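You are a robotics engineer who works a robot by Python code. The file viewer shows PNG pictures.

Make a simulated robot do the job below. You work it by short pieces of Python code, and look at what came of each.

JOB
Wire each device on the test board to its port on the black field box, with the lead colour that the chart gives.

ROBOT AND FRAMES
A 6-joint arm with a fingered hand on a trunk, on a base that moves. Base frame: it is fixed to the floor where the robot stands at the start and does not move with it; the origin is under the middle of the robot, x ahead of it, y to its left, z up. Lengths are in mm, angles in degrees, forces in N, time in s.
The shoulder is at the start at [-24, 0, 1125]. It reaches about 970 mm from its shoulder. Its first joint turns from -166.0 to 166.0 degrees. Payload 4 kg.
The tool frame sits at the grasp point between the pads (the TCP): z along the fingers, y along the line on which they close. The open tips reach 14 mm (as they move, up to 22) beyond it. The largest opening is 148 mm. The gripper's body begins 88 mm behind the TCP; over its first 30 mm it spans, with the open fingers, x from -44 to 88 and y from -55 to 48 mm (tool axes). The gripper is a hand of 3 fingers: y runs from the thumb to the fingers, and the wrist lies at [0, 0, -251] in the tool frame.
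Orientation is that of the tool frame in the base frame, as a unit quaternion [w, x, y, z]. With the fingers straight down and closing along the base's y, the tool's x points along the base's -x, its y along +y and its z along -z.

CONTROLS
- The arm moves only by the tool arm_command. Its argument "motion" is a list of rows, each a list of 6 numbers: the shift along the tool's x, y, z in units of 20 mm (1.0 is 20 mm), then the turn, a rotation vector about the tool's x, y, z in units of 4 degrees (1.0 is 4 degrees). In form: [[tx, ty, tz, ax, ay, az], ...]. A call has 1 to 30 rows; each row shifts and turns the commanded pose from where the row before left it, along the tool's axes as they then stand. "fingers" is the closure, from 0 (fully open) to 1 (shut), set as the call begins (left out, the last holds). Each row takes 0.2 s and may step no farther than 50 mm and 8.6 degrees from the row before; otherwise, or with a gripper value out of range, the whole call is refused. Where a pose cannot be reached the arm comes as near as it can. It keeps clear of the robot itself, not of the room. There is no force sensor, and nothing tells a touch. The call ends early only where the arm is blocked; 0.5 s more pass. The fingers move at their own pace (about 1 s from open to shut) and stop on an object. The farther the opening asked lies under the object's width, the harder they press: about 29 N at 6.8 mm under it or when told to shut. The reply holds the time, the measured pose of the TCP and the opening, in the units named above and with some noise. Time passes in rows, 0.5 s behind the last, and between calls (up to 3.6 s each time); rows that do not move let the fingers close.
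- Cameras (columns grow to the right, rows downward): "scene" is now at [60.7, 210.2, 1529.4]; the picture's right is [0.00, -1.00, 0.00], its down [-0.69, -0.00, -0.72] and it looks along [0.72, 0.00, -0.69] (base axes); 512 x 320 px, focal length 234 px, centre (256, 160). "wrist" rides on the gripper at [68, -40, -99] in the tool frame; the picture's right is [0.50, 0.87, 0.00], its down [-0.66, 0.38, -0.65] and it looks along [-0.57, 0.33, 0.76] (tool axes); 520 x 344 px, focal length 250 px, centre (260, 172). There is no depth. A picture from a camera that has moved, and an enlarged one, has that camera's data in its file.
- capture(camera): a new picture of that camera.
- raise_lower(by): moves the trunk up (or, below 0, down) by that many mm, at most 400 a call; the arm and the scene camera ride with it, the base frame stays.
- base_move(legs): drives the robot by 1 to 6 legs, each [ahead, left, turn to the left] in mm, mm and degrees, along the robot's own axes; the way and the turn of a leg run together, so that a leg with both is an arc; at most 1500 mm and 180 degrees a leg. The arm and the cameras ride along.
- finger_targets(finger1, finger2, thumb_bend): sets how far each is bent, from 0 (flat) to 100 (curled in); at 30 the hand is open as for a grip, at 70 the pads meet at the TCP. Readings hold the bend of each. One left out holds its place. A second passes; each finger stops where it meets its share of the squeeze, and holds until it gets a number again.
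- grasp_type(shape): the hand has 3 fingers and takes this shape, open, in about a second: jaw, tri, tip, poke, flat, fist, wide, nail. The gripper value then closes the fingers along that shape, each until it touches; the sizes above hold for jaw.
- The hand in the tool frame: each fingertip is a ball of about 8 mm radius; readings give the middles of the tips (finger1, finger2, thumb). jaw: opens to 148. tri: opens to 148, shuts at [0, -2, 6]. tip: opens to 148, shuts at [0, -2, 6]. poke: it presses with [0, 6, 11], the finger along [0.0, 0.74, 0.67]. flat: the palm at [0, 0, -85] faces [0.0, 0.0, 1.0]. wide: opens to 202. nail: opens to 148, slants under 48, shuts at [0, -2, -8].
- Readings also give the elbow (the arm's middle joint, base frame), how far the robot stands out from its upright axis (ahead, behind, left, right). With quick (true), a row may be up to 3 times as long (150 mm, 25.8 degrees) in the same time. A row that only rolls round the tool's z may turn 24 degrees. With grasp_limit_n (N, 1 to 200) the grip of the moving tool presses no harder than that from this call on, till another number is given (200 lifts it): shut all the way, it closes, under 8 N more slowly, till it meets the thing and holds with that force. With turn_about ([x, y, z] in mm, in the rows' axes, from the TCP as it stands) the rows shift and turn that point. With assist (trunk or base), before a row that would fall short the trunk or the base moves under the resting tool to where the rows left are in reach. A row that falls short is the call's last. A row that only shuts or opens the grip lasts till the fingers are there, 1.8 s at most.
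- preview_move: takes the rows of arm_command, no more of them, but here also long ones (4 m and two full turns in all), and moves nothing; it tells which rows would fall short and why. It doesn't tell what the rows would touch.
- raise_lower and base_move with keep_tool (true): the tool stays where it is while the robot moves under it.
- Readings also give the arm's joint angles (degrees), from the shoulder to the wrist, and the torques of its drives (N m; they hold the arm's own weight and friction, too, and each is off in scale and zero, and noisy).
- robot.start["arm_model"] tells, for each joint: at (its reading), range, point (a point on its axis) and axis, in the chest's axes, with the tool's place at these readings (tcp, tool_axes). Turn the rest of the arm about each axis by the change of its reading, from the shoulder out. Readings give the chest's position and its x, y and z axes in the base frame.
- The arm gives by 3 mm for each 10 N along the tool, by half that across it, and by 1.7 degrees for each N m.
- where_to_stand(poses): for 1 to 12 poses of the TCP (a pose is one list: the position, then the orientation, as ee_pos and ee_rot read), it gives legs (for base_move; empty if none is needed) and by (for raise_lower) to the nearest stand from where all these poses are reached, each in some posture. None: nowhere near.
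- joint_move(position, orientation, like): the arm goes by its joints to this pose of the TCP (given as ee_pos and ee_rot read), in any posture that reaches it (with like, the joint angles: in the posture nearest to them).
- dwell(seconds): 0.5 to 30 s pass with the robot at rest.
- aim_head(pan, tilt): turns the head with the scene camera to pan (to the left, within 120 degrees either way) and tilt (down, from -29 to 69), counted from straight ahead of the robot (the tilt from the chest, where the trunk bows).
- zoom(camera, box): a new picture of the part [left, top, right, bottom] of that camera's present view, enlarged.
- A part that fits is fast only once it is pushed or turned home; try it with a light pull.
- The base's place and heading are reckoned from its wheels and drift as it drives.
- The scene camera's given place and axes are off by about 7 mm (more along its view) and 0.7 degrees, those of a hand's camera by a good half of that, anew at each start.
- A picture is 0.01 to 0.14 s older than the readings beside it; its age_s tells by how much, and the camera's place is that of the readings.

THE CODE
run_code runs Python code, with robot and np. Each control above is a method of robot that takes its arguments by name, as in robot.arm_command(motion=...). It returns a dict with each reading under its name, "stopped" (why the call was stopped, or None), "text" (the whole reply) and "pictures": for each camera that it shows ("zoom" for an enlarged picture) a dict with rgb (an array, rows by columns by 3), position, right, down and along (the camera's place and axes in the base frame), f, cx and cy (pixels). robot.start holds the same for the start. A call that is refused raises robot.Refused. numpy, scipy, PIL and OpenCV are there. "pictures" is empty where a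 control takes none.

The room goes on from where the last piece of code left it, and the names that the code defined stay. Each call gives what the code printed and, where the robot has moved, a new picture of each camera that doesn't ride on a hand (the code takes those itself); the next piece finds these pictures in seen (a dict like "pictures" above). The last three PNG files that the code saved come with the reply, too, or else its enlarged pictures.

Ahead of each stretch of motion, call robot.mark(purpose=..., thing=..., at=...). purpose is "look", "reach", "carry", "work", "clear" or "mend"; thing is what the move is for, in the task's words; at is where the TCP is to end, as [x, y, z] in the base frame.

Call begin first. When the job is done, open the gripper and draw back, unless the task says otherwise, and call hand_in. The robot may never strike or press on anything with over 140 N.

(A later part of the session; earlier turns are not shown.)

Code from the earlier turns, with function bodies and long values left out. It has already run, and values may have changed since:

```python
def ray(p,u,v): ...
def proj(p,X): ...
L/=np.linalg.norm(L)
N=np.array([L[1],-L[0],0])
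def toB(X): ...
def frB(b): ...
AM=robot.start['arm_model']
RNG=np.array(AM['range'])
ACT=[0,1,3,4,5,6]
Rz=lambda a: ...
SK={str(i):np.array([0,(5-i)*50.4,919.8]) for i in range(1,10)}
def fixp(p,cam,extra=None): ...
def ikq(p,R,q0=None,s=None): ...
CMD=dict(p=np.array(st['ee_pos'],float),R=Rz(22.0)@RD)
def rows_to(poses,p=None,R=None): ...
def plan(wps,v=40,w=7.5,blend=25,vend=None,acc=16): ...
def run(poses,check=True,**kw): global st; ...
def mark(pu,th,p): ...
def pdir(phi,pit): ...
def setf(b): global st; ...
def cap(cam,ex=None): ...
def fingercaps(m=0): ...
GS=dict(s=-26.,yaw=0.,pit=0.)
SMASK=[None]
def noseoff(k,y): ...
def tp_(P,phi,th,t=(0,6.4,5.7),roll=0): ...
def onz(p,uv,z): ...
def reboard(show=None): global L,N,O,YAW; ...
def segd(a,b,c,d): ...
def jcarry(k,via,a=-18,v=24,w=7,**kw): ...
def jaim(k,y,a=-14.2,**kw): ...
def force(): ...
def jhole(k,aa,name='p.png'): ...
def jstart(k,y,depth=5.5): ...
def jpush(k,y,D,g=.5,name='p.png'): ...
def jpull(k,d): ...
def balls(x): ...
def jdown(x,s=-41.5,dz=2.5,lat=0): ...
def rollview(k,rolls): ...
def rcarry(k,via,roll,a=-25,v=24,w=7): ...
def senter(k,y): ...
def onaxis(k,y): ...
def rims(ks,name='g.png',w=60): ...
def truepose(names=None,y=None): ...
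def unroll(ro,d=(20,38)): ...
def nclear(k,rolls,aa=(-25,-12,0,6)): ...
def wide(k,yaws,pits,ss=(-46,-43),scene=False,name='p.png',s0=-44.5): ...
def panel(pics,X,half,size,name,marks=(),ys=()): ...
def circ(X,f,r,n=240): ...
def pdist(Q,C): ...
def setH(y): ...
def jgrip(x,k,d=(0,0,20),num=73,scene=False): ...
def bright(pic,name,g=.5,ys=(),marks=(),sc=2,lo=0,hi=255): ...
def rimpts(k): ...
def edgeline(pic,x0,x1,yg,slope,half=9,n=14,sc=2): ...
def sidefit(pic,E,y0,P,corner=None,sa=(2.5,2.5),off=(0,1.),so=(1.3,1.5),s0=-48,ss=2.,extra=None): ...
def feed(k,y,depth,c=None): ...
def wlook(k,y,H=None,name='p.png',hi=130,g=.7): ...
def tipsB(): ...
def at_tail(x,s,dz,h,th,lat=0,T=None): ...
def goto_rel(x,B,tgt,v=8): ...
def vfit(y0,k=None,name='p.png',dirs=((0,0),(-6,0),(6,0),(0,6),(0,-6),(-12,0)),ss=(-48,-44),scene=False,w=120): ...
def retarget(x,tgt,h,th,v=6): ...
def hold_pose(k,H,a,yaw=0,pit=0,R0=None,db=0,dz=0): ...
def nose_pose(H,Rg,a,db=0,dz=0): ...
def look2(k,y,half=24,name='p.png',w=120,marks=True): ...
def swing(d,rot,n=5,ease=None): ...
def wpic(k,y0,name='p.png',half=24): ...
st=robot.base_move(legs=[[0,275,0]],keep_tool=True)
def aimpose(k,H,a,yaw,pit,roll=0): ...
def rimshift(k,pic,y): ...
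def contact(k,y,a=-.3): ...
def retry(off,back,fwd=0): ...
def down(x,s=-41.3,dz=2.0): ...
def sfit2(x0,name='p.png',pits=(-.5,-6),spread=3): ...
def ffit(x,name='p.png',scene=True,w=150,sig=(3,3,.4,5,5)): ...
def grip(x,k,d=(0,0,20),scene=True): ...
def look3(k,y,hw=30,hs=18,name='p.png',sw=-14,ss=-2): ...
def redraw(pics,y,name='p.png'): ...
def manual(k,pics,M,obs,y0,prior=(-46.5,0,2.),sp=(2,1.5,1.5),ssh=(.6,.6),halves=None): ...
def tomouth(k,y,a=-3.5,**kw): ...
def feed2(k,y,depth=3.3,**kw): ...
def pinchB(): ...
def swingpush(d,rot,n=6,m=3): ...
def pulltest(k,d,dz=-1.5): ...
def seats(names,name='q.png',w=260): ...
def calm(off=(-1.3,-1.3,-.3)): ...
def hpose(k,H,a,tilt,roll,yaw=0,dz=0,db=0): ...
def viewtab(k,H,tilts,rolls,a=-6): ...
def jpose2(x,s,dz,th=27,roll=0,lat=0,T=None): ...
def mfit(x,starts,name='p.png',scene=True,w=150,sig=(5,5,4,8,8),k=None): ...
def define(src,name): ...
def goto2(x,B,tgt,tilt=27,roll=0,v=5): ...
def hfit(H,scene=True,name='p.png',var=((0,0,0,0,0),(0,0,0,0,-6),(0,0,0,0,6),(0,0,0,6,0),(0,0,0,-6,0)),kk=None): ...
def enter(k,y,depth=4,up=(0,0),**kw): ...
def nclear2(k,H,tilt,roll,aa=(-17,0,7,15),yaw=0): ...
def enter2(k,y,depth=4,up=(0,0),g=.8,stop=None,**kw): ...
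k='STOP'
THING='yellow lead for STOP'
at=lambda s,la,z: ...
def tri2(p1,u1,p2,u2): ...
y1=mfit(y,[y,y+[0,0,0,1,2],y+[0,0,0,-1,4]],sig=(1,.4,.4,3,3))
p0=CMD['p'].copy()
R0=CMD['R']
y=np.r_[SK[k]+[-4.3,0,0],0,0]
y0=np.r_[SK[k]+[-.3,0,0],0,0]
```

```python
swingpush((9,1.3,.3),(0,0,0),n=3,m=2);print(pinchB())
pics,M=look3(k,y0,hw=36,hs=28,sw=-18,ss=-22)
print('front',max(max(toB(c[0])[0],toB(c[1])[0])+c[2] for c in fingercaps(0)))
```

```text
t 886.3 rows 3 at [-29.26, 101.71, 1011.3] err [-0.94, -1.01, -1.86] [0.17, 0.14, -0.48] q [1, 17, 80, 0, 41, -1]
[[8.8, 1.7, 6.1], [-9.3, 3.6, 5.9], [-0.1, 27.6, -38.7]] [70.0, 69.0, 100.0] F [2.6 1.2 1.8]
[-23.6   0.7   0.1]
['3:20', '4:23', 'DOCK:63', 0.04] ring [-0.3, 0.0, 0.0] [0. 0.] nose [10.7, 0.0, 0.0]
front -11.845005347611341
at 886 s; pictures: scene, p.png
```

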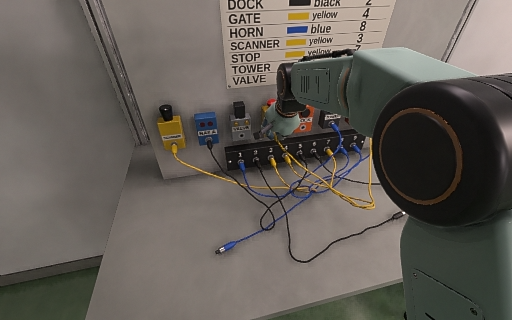

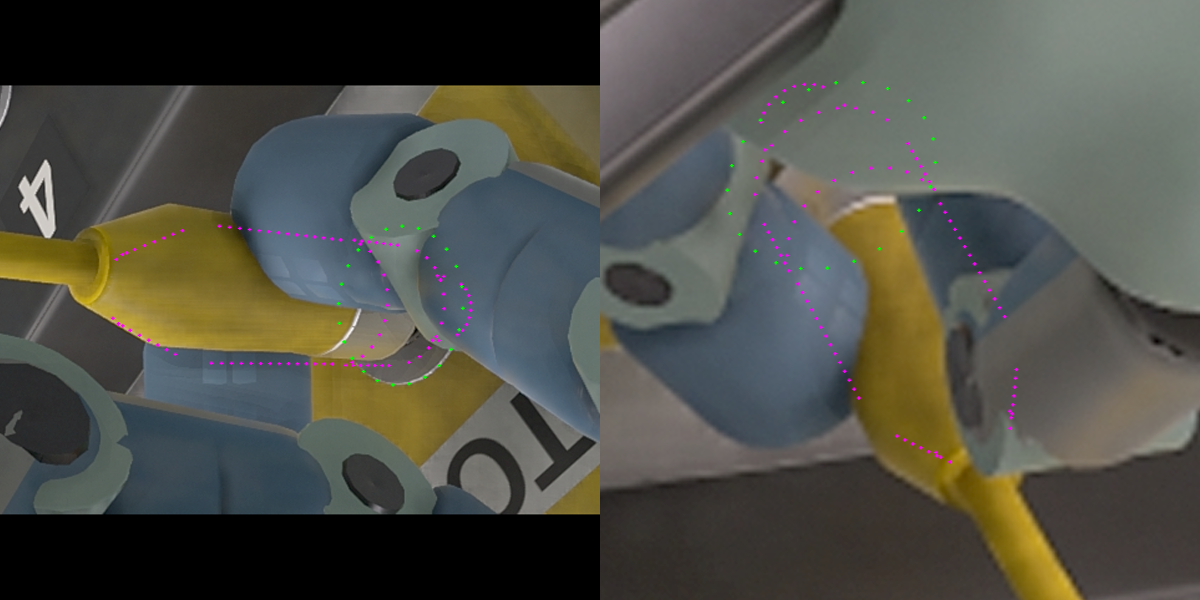

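```python
setf([58,58,None]);print(force(),pinchB())
p,R,ex,ks=truepose();w=cap('wrist',ex);bright(w,'w.png',.7)
zz=fixp(dict(robot.zoom(camera='scene',box=[262,125,390,225])['pictures']['zoom']),'scene',None);bright(zz,'p.png',.7,sc=2)
for t in (50,65,80,90):
    pg,Rg=tp_(SK[k]+[-50,0,0],0,t,(0,0,6));q,e=ikq(pg,Rg,st['joint angles']);print(t,q[ACT].round(),round(e,1))
print(AM if False else [ (j.get('range')) for j in robot.start['arm_model']['joints']] if isinstance(robot.start['arm_model'],dict) and 'joints' in robot.start['arm_model'] else RNG)
```

```text
bend [58.0, 57.0, 100.0] tips [[26.7, 14.7, 5.8], [-26.5, 14.8, 6.6], [0.1, 28.5, -38.3]] 
[-0.9  0.2  1.7] [-11.6   1.7   5.6]
50 [  2.   7. 105.  11.   7. -12.] 0.0
65 [  2.   7. 116.  -5. -19.   4.] 0.0
80 [  2.  11. 123.  -2. -46.   2.] 0.0
90 [  2.  17. 124.  -2. -63.   1.] 0.0
[[-164.  164.]
 [ -84.  118.]
 [   0.    0.]
 [   2.  147.]
 [-164.  164.]
 [-115.  115.]
 [-172.  172.]]
at 887 s; pictures: scene, w.png, p.png
```

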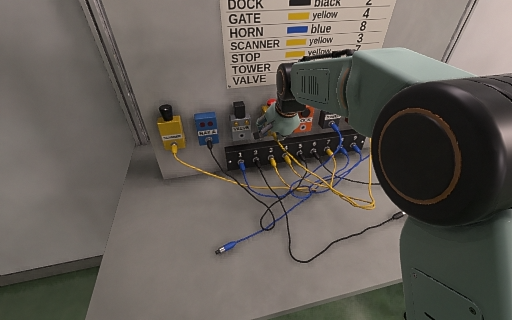

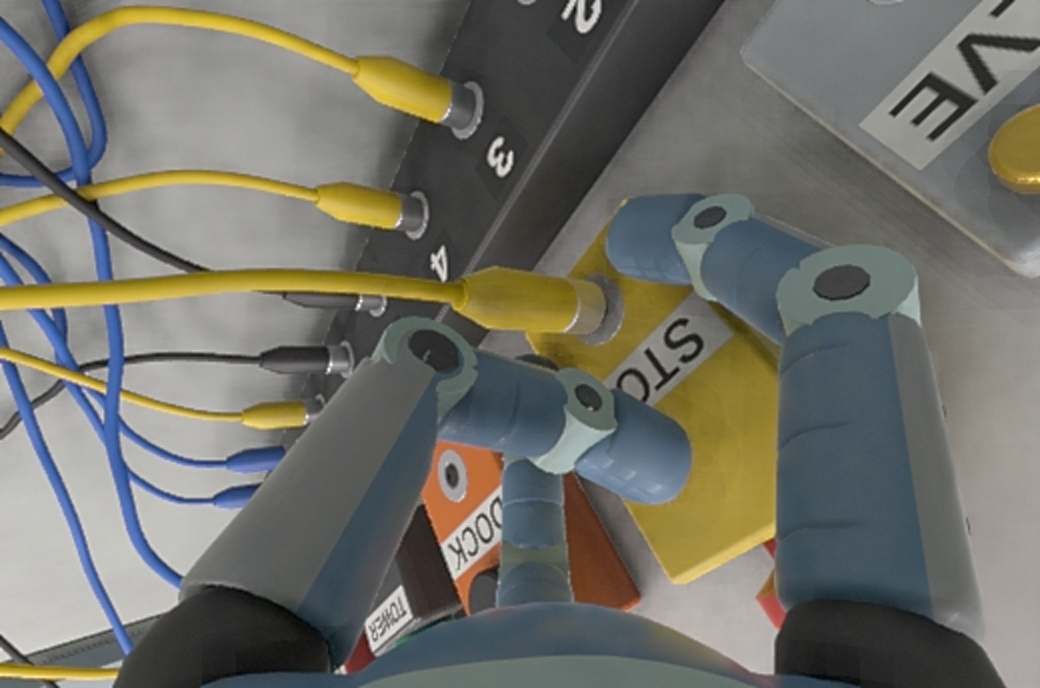

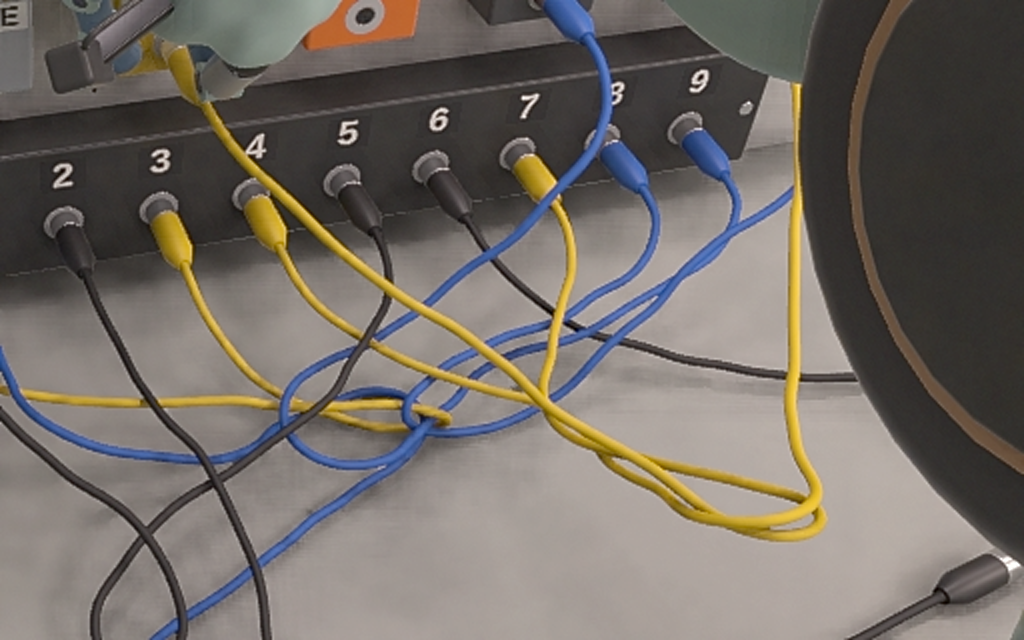

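```python
def trace(p1,U1,p2,U2,sc=2):
    U2=np.array(U2,float)/sc;t=np.linspace(0,len(U2)-1,400);V=np.c_[np.interp(t,np.arange(len(U2)),U2[:,0]),np.interp(t,np.arange(len(U2)),U2[:,1])];out=[]
    for u in np.array(U1,float)/sc:
        r=[tri2(p1,u,p2,v) for v in V];i=int(np.argmin([a[1] for a in r]));out.append(np.r_[r[i][0],r[i][1]])
    return np.array(out)
CB=trace(w,[(460,293),(400,283),(300,278),(200,282),(100,290),(0,297)],zz,[(203,98),(235,150),(270,190),(320,235),(390,290),(450,325),(500,365),(545,405),(600,440),(680,490)])
print((CB-np.r_[SK[k],0]).round(1))
```

```text
[[ -45.3   -2.1   -5.7    0.1]
 [ -58.1   -5.8  -11.7    0.1]
 [ -80.2   -8.3  -13.6    0. ]
 [ -98.2  -11.6  -13.8    0. ]
 [-113.1  -13.7  -12.5    0. ]
 [-138.  -142.2 -134.1    0. ]]
at 887 s; pictures: none, as the robot has not moved
```

```python
E_=onz(zz,(680/2,490/2),866);T_=SK[k]+[-62,-5,-6];print(E_-SK[k])
nrm=np.cross(E_-T_,[0,0,1.]);nrm/=np.linalg.norm(nrm);CB=[SK[k]+[-48,-2,-4]]
for uv in [(235,150),(270,190),(320,235),(390,290),(450,325),(500,365),(545,405),(600,440)]:
    o,d=ray(zz,uv[0]/2,uv[1]/2);o=toB(o);d=d@Rz(YAW);t=((T_-o)@nrm)/(d@nrm);CB.append(o+t*d)
CB=np.array(CB);print((CB-SK[k]).round());print(proj(w,np.array([frB(c) for c in CB[:5]])).round()*2)
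```

```text
[-213.3 -187.1 -142. ]
[[ -48.   -2.   -4.]
 [ -67.  -11.  -20.]
 [ -79.  -25.  -37.]
 [ -96.  -46.  -55.]
 [-119.  -74.  -75.]
 [-138.  -97.  -86.]
 [-155. -117. -100.]
 [-170. -135. -116.]
 [-188. -157. -127.]]
[[454. 298.]
 [348. 270.]
 [268. 262.]
 [174. 266.]
 [ 60. 280.]]
at 887 s; pictures: none, as the robot has not moved
```

```python
TT=(0,0,6)
def qs(ps):
    q=np.array(st['joint angles']);Q=[]
    for p,R in ps: q,e=ikq(p,R,q);Q.append(np.r_[q[ACT],e])
    print(np.array(Q).round().astype(int).tolist())
for hd in (0,2,3,4):
    W1_=[tp_(SK[k]+[-45,8,42],hd*.3,36,TT),tp_(SK[k]+[-72,38,42],hd,50,TT),tp_(SK[k]+[-72,38,35],hd,72,TT)]
    ps=plan(W1_,v=20,w=7,blend=12);print(hd);qs(ps)
```

```text
0
[[1, 15, 81, 0, 40, -1, 0], [1, 12, 83, 0, 39, -1, 0], [0, 9, 87, 0, 35, 0, 0], [-2, 4, 97, -4, 24, 4, 0], [-3, 1, 105, -15, 12, 16, 0], [-4, 0, 111, -84, 4, 85, 0], [-4, 0, 116, -160, 12, 162, 0], [-4, 1, 120, -169, 23, 171, 0], [-4, 2, 122, -171, 28, 172, 0]]
2
[[1, 15, 81, 0, 40, -2, 0], [1, 12, 83, 1, 39, -2, 0], [0, 9, 87, 1, 35, -2, 0], [-1, 4, 97, 0, 24, 0, 0], [-2, 1, 105, -4, 12, 4, 0], [-3, 0, 111, -71, 1, 71, 0], [-3, 0, 116, 5, -11, -5, 0], [-3, 1, 120, 3, -22, -3, 0], [-3, 2, 122, 2, -27, -2, 0]]
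3
[[1, 15, 81, 0, 40, -2, 0], [1, 12, 83, 1, 39, -2, 0], [1, 9, 87, 2, 35, -3, 0], [-1, 4, 97, 2, 24, -3, 0], [-2, 1, 105, 2, 12, -2, 0], [-2, 0, 111, 45, 0, -45, 0], [-2, 0, 116, -2, -11, 2, 0], [-2, 1, 120, -2, -22, 1, 0], [-2, 2, 122, -1, -27, 1, 0]]
4
[[1, 15, 81, 0, 40, -2, 0], [1, 12, 83, 1, 39, -3, 0], [1, 9, 87, 2, 35, -3, 0], [0, 4, 97, 4, 24, -5, 0], [-2, 1, 105, 7, 12, -9, 0], [-2, 0, 111, 77, 2, -79, 0], [-2, 0, 116, 170, 12, -172, 0], [-1, 1, 120, 174, 22, -176, 0], [-1, 2, 122, 175, 27, -177, 0]]
at 887 s; pictures: none, as the robot has not moved
```

```python
W1_=[tp_(SK[k]+[-42,6,42],.8,36,TT),tp_(SK[k]+[-74,38,42],2.6,50,TT),tp_(SK[k]+[-74,38,33],2.6,76,TT)]
ps=plan(W1_,v=20,w=7,blend=12);qs(ps)
pv=robot.preview_move(motion=rows_to(ps));print(pv['text'][:600])
mark('mend',THING,W1_[-1][0]);run(ps)
setf([52,52,52]);print(st['fingertips'])
bright(cap('wrist'),'w.png',.7)
```

```text
[[1, 15, 81, 0, 40, -2, 0], [1, 13, 83, 1, 39, -2, 0], [1, 9, 87, 2, 35, -3, 0], [0, 5, 95, 2, 25, -2, 0], [-2, 2, 103, 0, 15, 0, 0], [-2, 0, 110, -4, 3, 3, 0], [-2, 0, 115, 1, -8, -2, 0], [-2, 1, 120, 0, -20, -1, 0], [-2, 2, 123, 0, -30, 0, 0], [-2, 3, 124, 0, -35, 0, 0]]
every row is in reach
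fingertips at the last pose, as now bent (base frame): [[551.0, 503.0, 1053.0], [573.0, 454.0, 1053.0], [526.0, 462.0, 1078.0]]
t 889.7 rows 10 at [-79.71, 137.12, 1040.4] err [0.22, -0.71, -1.76] [-0.19, 0.32, -0.2] q [-2, 3, 124, 0, -35, 0]
bend [52.0, 52.0, 60.0] tips [[35.3, 20.3, 5.8], [-35.5, 19.8, 6.9], [-0.3, -18.0, 0.8]] 
[[35.3, 20.3, 5.8], [-35.5, 19.8, 6.9], [-0.3, -18.0, 0.8]]
at 891 s; pictures: scene, w.png
```

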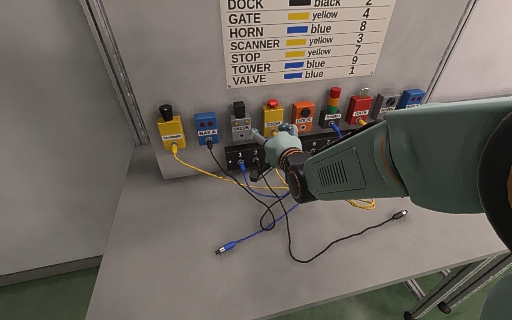

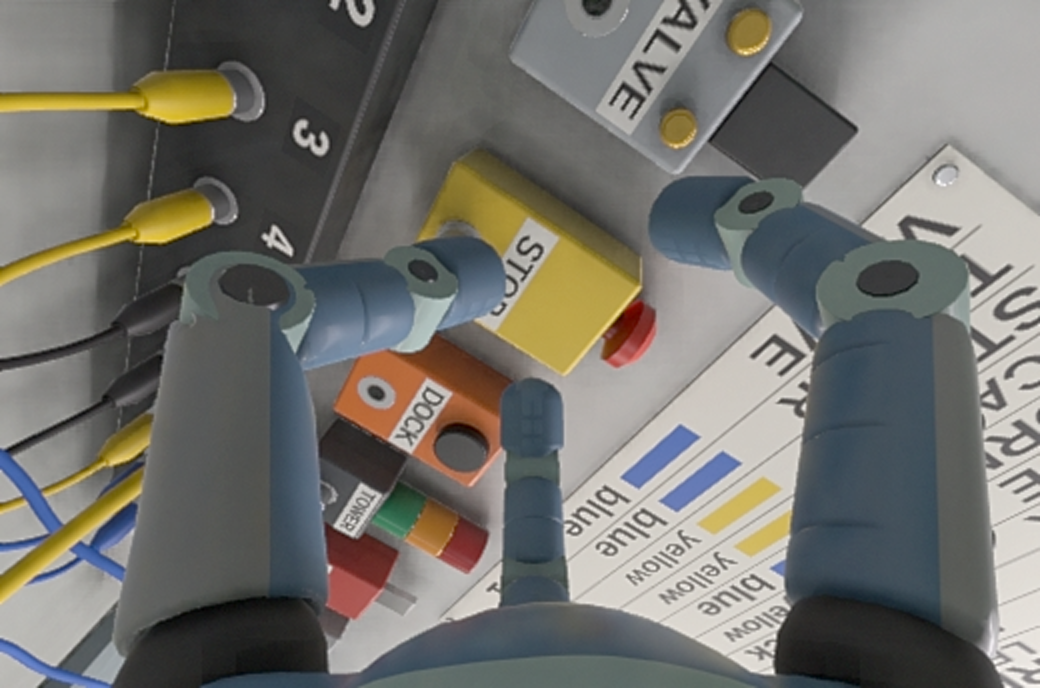

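```python
W2_=[tp_(SK[k]+[-66,30,18],2.6,82,TT,8),tp_(SK[k]+[-60,-3,-5],2.6,84,TT,14)]
ps=plan(W2_,v=12,w=5,blend=10);qs(ps);mark('reach',THING,W2_[-1][0]);run(ps);print(st['fingertips'],st['bend'])
GS['tq']=np.array(st['joint torques'])
bright(cap('wrist'),'w.png',.7)
y=np.r_[SK[k]+[-4.3,-.3,-.5],3,4]
pics,M=look3(k,y,hw=45,hs=40,sw=-30,ss=-30)
```

```text
[[-1, 5, 125, -2, -40, 4, 0], [0, 8, 125, -4, -46, 9, 0], [1, 9, 126, -6, -49, 13, 0], [3, 11, 126, -8, -51, 16, 0], [4, 12, 125, -10, -54, 19, 0], [5, 13, 125, -11, -55, 21, 0]]
t 892.7 rows 6 at [-65.6, 95.7, 1000.5] err [0.83, -0.74, -1.34] [-0.02, 0.29, -0.03] q [5, 14, 125, -11, -55, 21]
[[35.3, 20.3, 5.8], [-35.5, 19.8, 6.9], [-0.4, -40.1, 5.6]] [52.0, 52.0, 52.0]
['3:21', 'DOCK:27', 0.02] ring [-4.3, -0.3, -0.5] [3. 4.] nose [6.66, 0.27, 0.27]
at 893 s; pictures: scene, w.png, p.png
```

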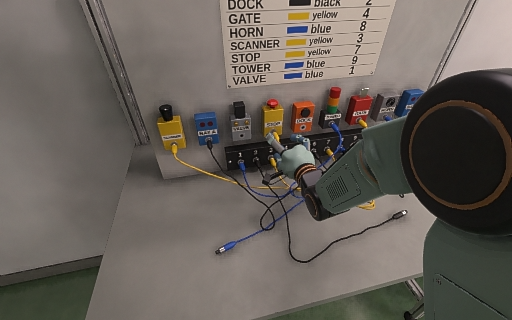

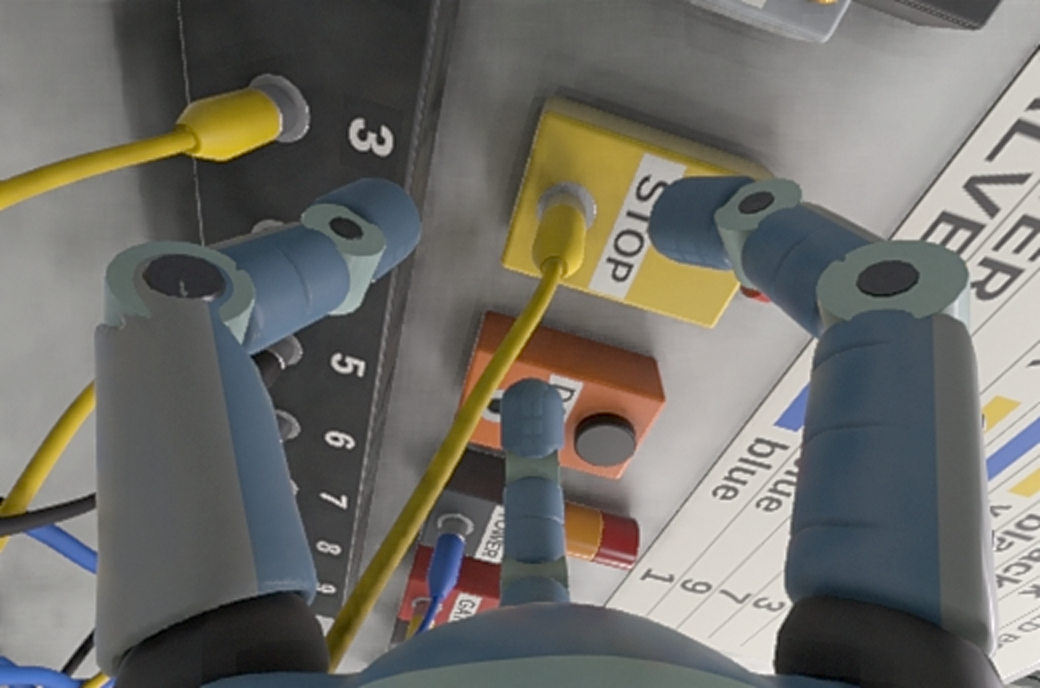

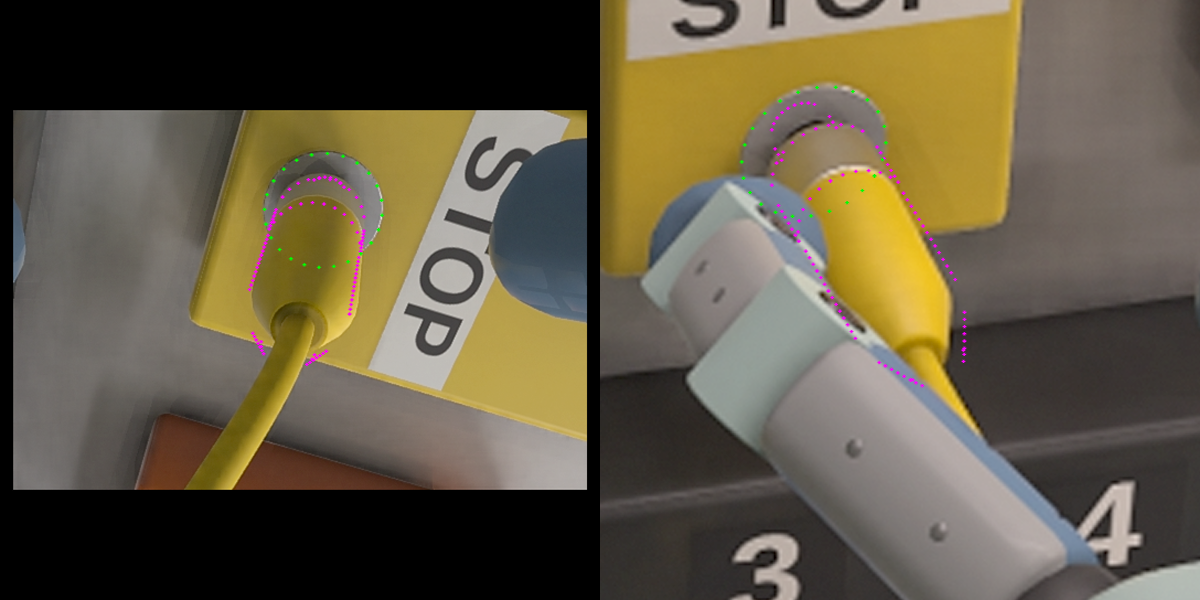

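```python
SMASK[0]=k
y=mfit(y,[np.r_[SK[k]+[-3.8,0,-.3],h,pt] for h in (0,2) for pt in (1,4)],sig=(1.5,.6,.6,4,4),name='p0.png',w=110);SMASK[0]=None
def ctr():
    p,R,ex,ks=truepose();return toB(p+R@np.array([0,0,6.]))-SK[k]
tg=toB(frB(y[:3])-41*pdir(*y[3:5]))-SK[k];c=ctr();print(y[:3]-SK[k],tg,c)
d=(tg-c)@Rz(YAW).T;mark('work',THING,CMD['p']+d+8*N)
run(plan([(CMD['p']+d,CMD['R'])],v=9))
setf([66,66,66]);print(force(),ctr())
pics,M=look3(k,y,hw=45,hs=40,sw=-30,ss=-30)
```

```text
['3:21', 'DOCK:28', 0.02] [-3.39, 100.1, 1007.29, 0.77, 2.66] [3890, 3882, 3878, 3877] balls [[-54.1, 26.0, 24.9], [-51.9, -42.5, 7.2]] hand-cmd [0.33, -1.06, -1.38]
[-3.3  0.1 -0.7] [-44.3  -0.5  -2.6] [-59.7  -4.1  -6.4]
t 893.7 rows 3 at [-49.72, 98.49, 1005.4] err [1.56, -1.54, -1.42] [-0.04, 0.27, 0.08] q [4, 14, 122, -11, -53, 20]
bend [65.0, 65.0, 66.0] tips [[14.8, 7.9, 6.6], [-15.0, 8.0, 6.0], [-0.4, -15.8, 6.0]] 
[-1.1 -0.1  0.5] [-44.4  -1.2  -3. ]
['3:24', 'DOCK:39', 0.02] ring [-3.34, 0.09, -0.7] [0.8 2.7] nose [7.64, 0.24, -0.19]
at 895 s; pictures: scene, p0.png, p.png
```

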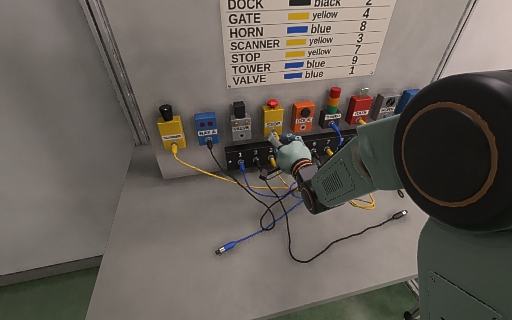

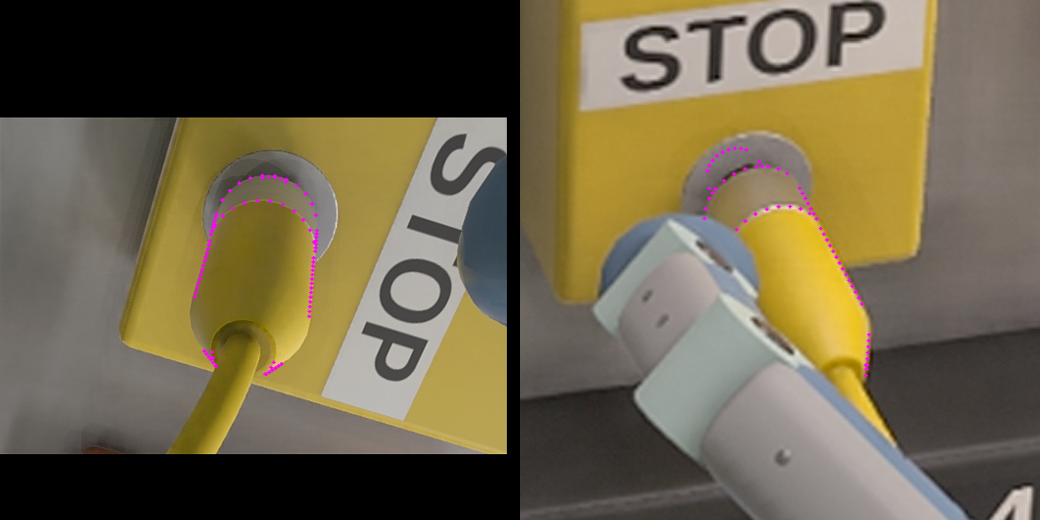

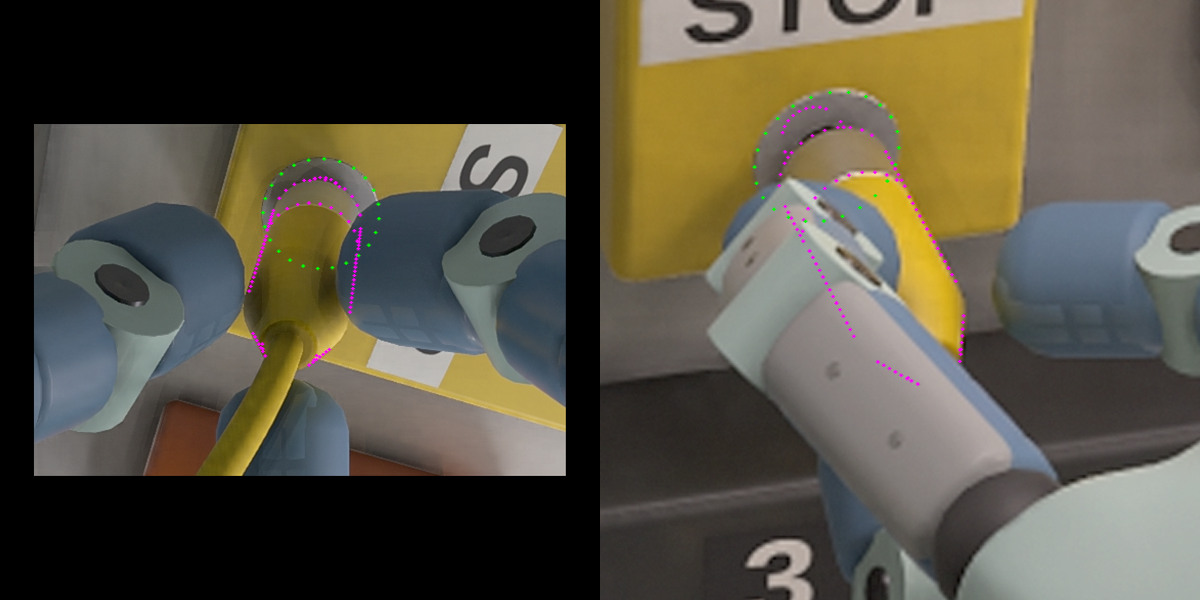

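```python
setf([72,72,72]);print(force(),ctr())
p0=CMD['p'].copy();R0=CMD['R']
run([(p0+d*N+e*(1.0*L+[0,0,2.6]),R0) for d,e in ((1,.7),(4,1),(7,1),(10,1))]);print(st['fingertips'],st['bend'],'F',force(),ctr())
pics,M=look3(k,y0,hw=40,hs=30,sw=-24,ss=-16)
```

```text
bend [65.0, 67.0, 74.0] tips [[12.0, 10.7, 8.2], [-11.5, 5.3, 6.8], [0.1, 0.3, 1.9]] 
[ 3.4 -1.1  2. ] [-46.7  -0.8  -3.2]
t 897.2 rows 4 at [-40.75, 101.26, 1006.8] err [0.44, -0.24, -2.58] [-0.07, 0.45, -0.0] q [4, 15, 120, -10, -51, 20]
[[4.8, -5.1, 3.8], [-6.2, -2.2, 3.7], [-0.3, -14.9, 8.4]] [72.0, 72.0, 69.0] F [ 1.3 -1.   6.4] [-34.9   0.7  -1.9]
['3:21', 'DOCK:43', 0.01] ring [-0.3, 0.0, 0.0] [0. 0.] nose [10.7, 0.0, 0.0]
at 897 s; pictures: scene, p.png
```

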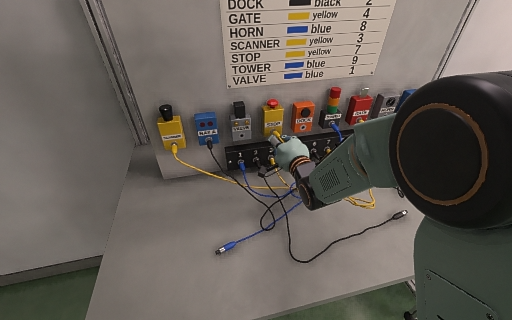

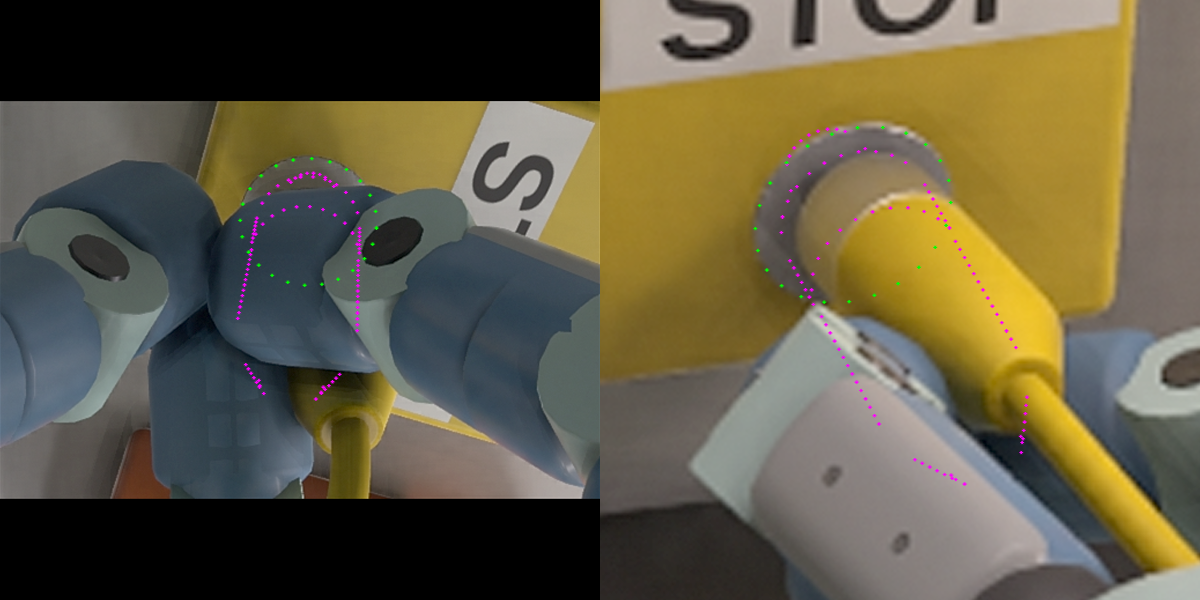

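```python
setf([62,62,63]);print(force(),ctr())
SMASK[0]=k
y=mfit(np.r_[SK[k]+[-2,0,0],2,-2],[np.r_[SK[k]+[a,0,0],h,pt] for a in (-1,-3.5) for h,pt in ((0,0),(3,-4),(3,2))],sig=(2,.6,.6,4,4),name='p0.png',w=110);SMASK[0]=None
print(y[:3]-SK[k],noseoff(k,y),toB(frB(y[:3])-41*pdir(*y[3:5]))-SK[k])
bright(cap('wrist'),'w.png',.7)
```

```text
bend [62.0, 62.0, 63.0] tips [[19.6, 9.7, 6.5], [-20.0, 9.9, 5.9], [-0.2, -20.6, 6.1]] 
[-1.3 -0.1  0.7] [-35.    0.5  -0.1]
['3:24', 'DOCK:44', 0.01] [-4.99, 99.38, 1008.18, 4.23, -1.79] [3470, 3469, 3468, 3460, 3459] balls [[-28.2, 20.0, 12.8], [-29.6, -18.4, 3.5]] hand-cmd [-0.34, -1.08, -1.53]
[-4.9 -0.6  0.2] [ 6.   0.2 -0.2] [-45.8  -3.6   1.5]
at 899 s; pictures: scene, p0.png, w.png
```

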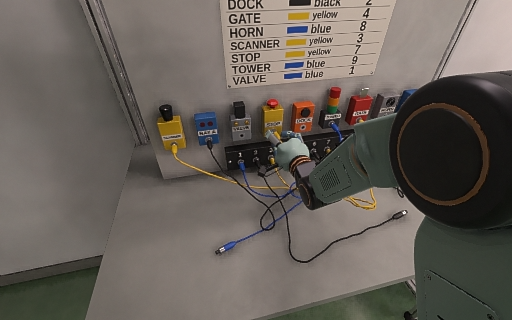

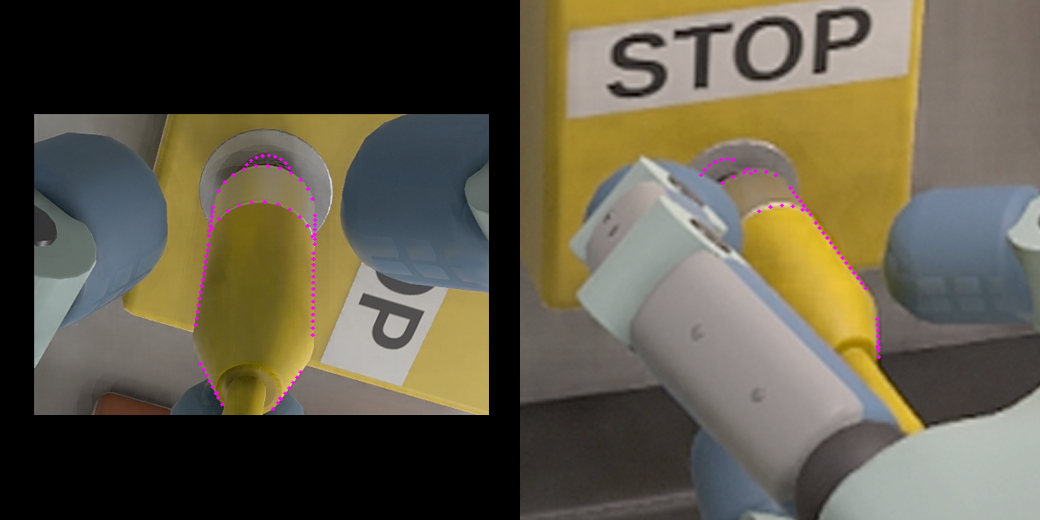

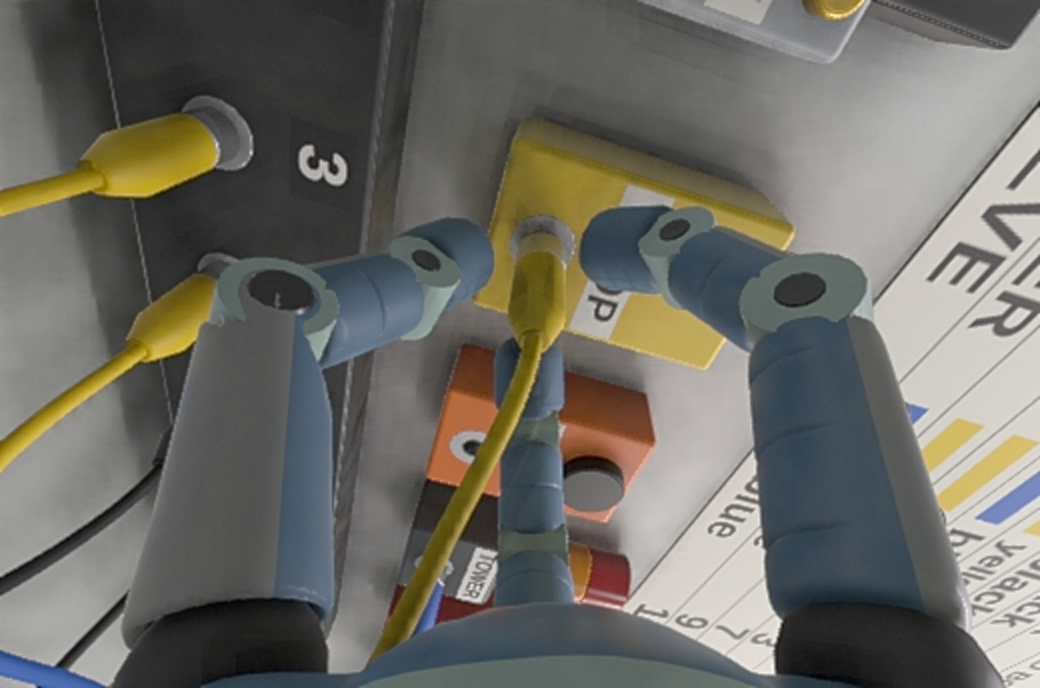

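```python
tg=toB(frB(y[:3])-52.5*pdir(*y[3:5]))-SK[k]+[0,-.4,-.4];c=ctr();print(tg,c);d=(tg-c)@Rz(YAW).T
run(plan([(CMD['p']+d,CMD['R'])],v=10));GS['tq']=np.array(st['joint torques'])
setf([69,69,68.5]);print(force(),ctr())
pics,M=look3(k,y,hw=40,hs=36,sw=-36,ss=-30)
```

```text
[-57.3  -4.9   1.4] [-35.    0.5  -0.1]
t 899.5 rows 3 at [-61.76, 95.35, 1009.4] err [1.05, -0.67, -1.61] [-0.0, 0.29, 0.09] q [5, 13, 124, -11, -53, 21]
bend [69.0, 69.0, 68.0] tips [[9.1, 4.9, 7.0], [-8.8, 4.2, 6.2], [-0.3, -11.7, 5.5]] 
[-0.3 -0.2  0.1] [-57.2  -5.2   1.8]
['3:24', '4:24', 0.04] ring [-4.94, -0.62, 0.18] [ 4.2 -1.8] nose [6.02, 0.19, -0.16]
at 901 s; pictures: scene, p.png
```

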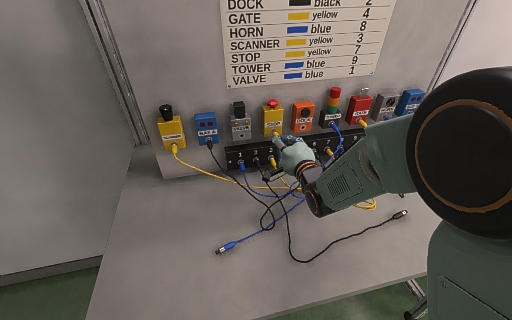

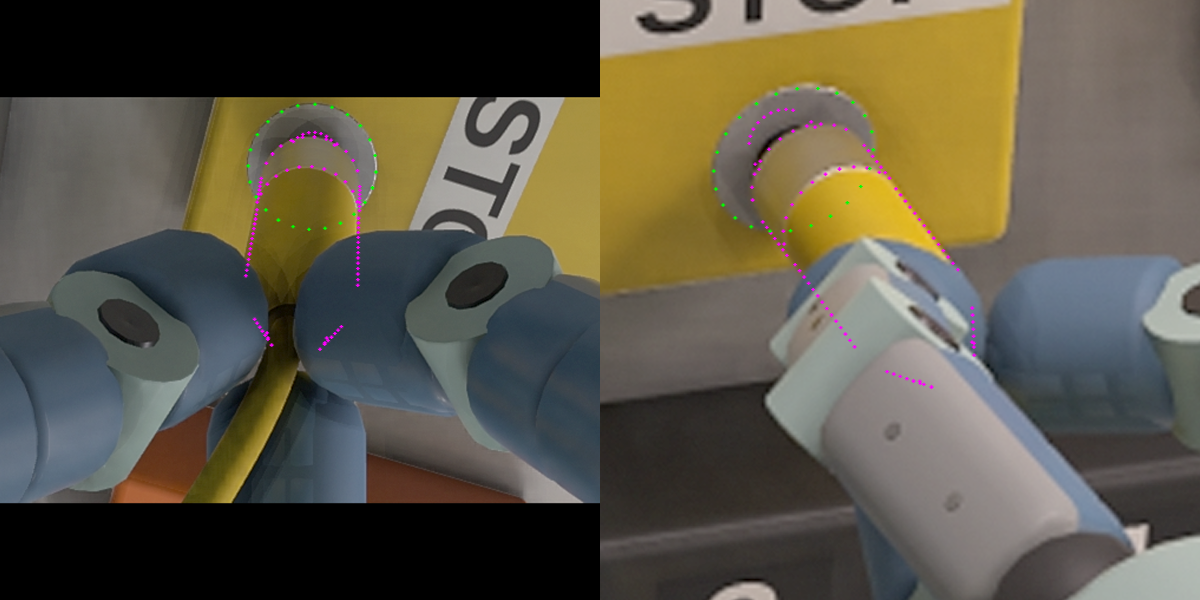

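```python
import inspect
print(ctr(),force())
```

```text
[-57.1  -5.3   1.7] [-0.3 -0.2  0.1]
at 901 s; pictures: 11934_zoom.png, 11936_zoom.png, 11938_zoom.png
```

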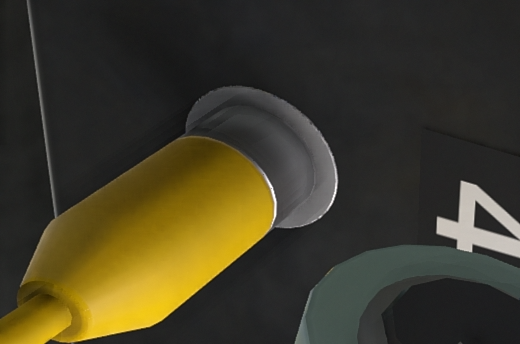

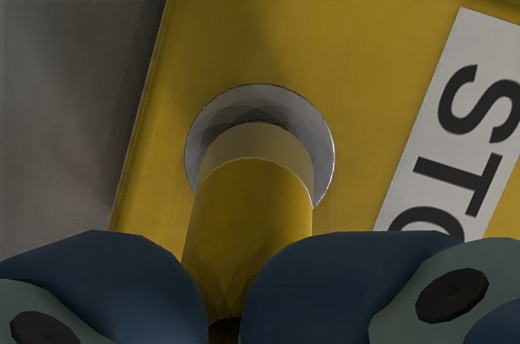

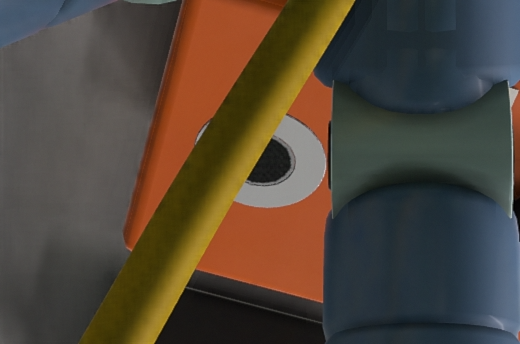

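```python
d=9*N+3.2*L+np.array([0,0,-.8])
mark('work',THING,CMD['p']+d+8*N)
run(plan([(CMD['p']+d,CMD['R'])],v=3))
print(ctr().round(1),force(),st['bend'],st['fingertips'])
_=look3(k,np.r_[SK[k]+[-.3,0,0],0,0],hw=40,hs=30,sw=-24,ss=-16)
```

```text
t 902.1 rows 4 at [-54.46, 98.24, 1008.3] err [0.39, -0.8, -1.62] [-0.03, 0.33, -0.01] q [5, 14, 123, -11, -53, 21]
[-49.7  -1.7   0.1] [3.3 0.5 0.2] [69.0, 69.0, 68.0] [[8.4, 5.1, 4.8], [-9.1, 5.5, 4.7], [0.2, -12.2, 6.3]]
['3:25', '4:25', 'DOCK:58', 0.01] ring [-0.3, 0.0, 0.0] [0. 0.] nose [10.7, 0.0, 0.0]
at 902 s; pictures: scene, p.png
```

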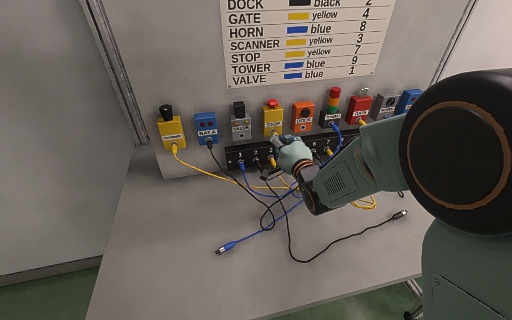

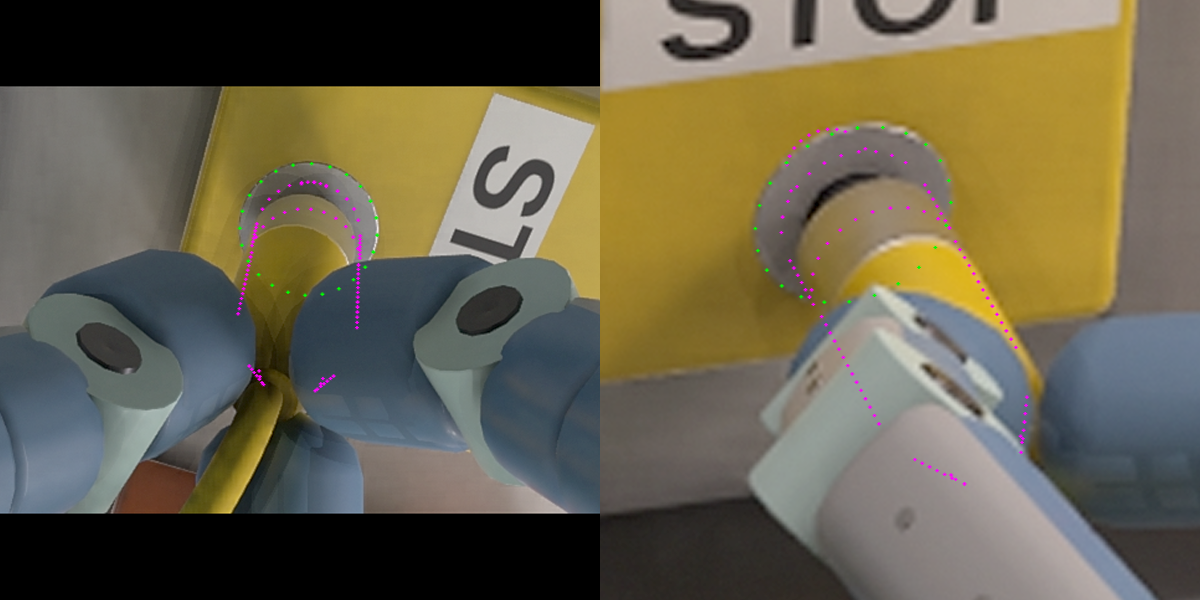

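```python
d=6*N+.8*L
run(plan([(CMD['p']+d,CMD['R'])],v=3))
print(ctr().round(1),force(),st['bend'],st['fingertips'])
_=look3(k,np.r_[SK[k]+[-.3,0,0],0,0],hw=40,hs=30,sw=-24,ss=-16)
```

```text
t 903.2 rows 3 at [-50.21, 99.44, 1009.6] err [-2.21, -0.68, -1.12] [-0.07, 0.3, -0.04] q [5, 14, 122, -11, -52, 21]
[-45.4  -1.    0.4] [6.4 0.2 0.3] [69.0, 69.0, 67.0] [[8.2, 3.8, 5.1], [-8.5, 3.1, 4.4], [-0.3, -13.6, 6.7]]
['3:24', '4:25', 'DOCK:54', 0.04] ring [-0.3, 0.0, 0.0] [0. 0.] nose [10.7, 0.0, 0.0]
at 903 s; pictures: scene, p.png
```

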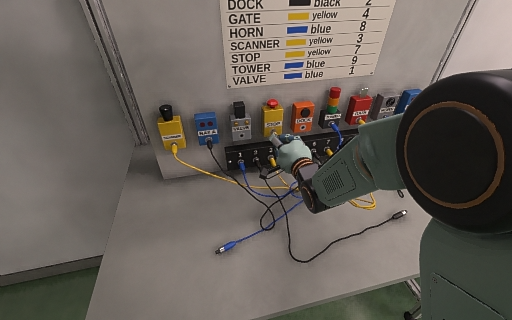

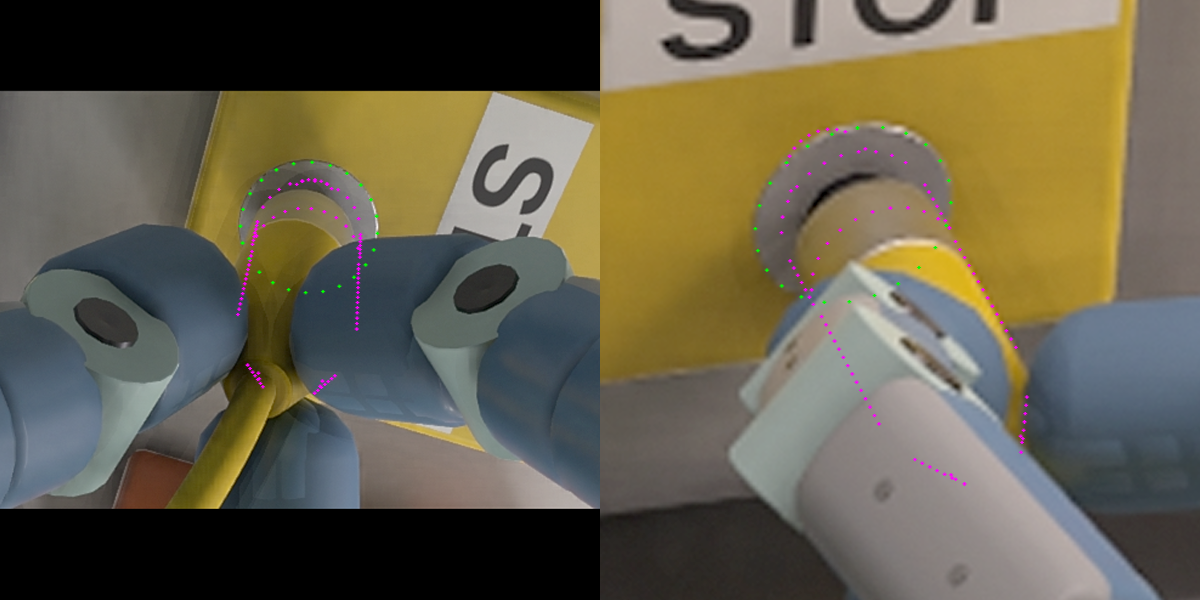

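```python
def cc():
    T=np.array(st['fingertips']);A=2*(T[1:,:2]-T[0,:2]);bb=(T[1:,:2]**2).sum(1)-(T[0,:2]**2).sum();c=np.linalg.solve(A,bb)
    p,R,ex,ks=truepose();return (toB(p+R@np.r_[c,T[:,2].mean()])-SK[k]).round(1),round(float(np.linalg.norm(T[0,:2]-c)),1)
print(cc())
d=4*N+.6*L+np.array([0,0,2.2])
run(plan([(CMD['p']+d,CMD['R'])],v=3))
print(cc(),force(),st['bend'],st['fingertips'])
_=look3(k,np.r_[SK[k]+[-.3,0,0],0,0],hw=40,hs=30,sw=-24,ss=-16)
```

```text
(array([-46.3,  -0.2,  -2.5]), 10.6)
t 904.0 rows 2 at [-48.57, 100.3, 1009.6] err [-4.62, -0.99, -1.82] [-0.07, 0.33, 0.02] q [4, 14, 122, -11, -52, 21]
(array([-42.3,  -1.3,   3.2]), 12.0) [9.6 0.2 0.1] [67.0, 67.0, 70.0] [[9.4, 8.2, 6.6], [-10.2, 8.4, 6.7], [-0.1, -10.5, 7.1]]
['3:23', '4:22', 'DOCK:28', 0.03] ring [-0.3, 0.0, 0.0] [0. 0.] nose [10.7, 0.0, 0.0]
at 904 s; pictures: scene, p.png
```

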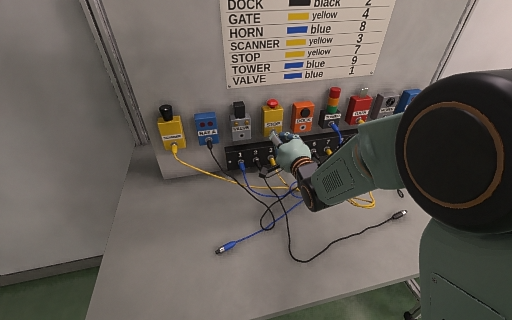

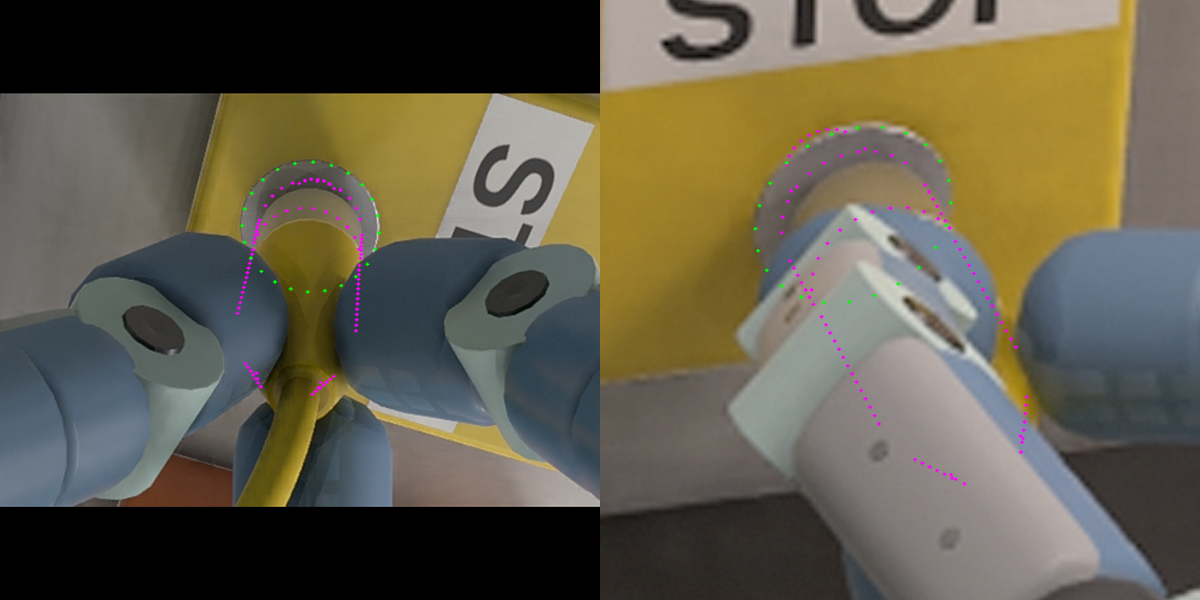

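```python
d=4*N+.5*L+np.array([0,0,-.8])
run(plan([(CMD['p']+d,CMD['R'])],v=3))
print(cc(),force(),st['bend'],st['fingertips'])
_=look3(k,np.r_[SK[k]+[-.3,0,0],0,0],hw=40,hs=30,sw=-24,ss=-16)
```

```text
t 904.7 rows 2 at [-44.1, 100.44, 1008.5] err [-3.63, -0.88, -2.3] [-0.14, 0.35, -0.09] q [4, 15, 121, -10, -52, 21]
(array([-37.5,  -0.4,   0.6]), 11.8) [10.8  0.3 -0.4] [68.0, 67.0, 69.0] [[8.5, 7.0, 7.9], [-10.0, 6.7, 7.1], [0.2, -12.2, 7.0]]
['3:23', '4:18', 'DOCK:38', 0.06] ring [-0.3, 0.0, 0.0] [0. 0.] nose [10.7, 0.0, 0.0]
at 905 s; pictures: scene, p.png
```

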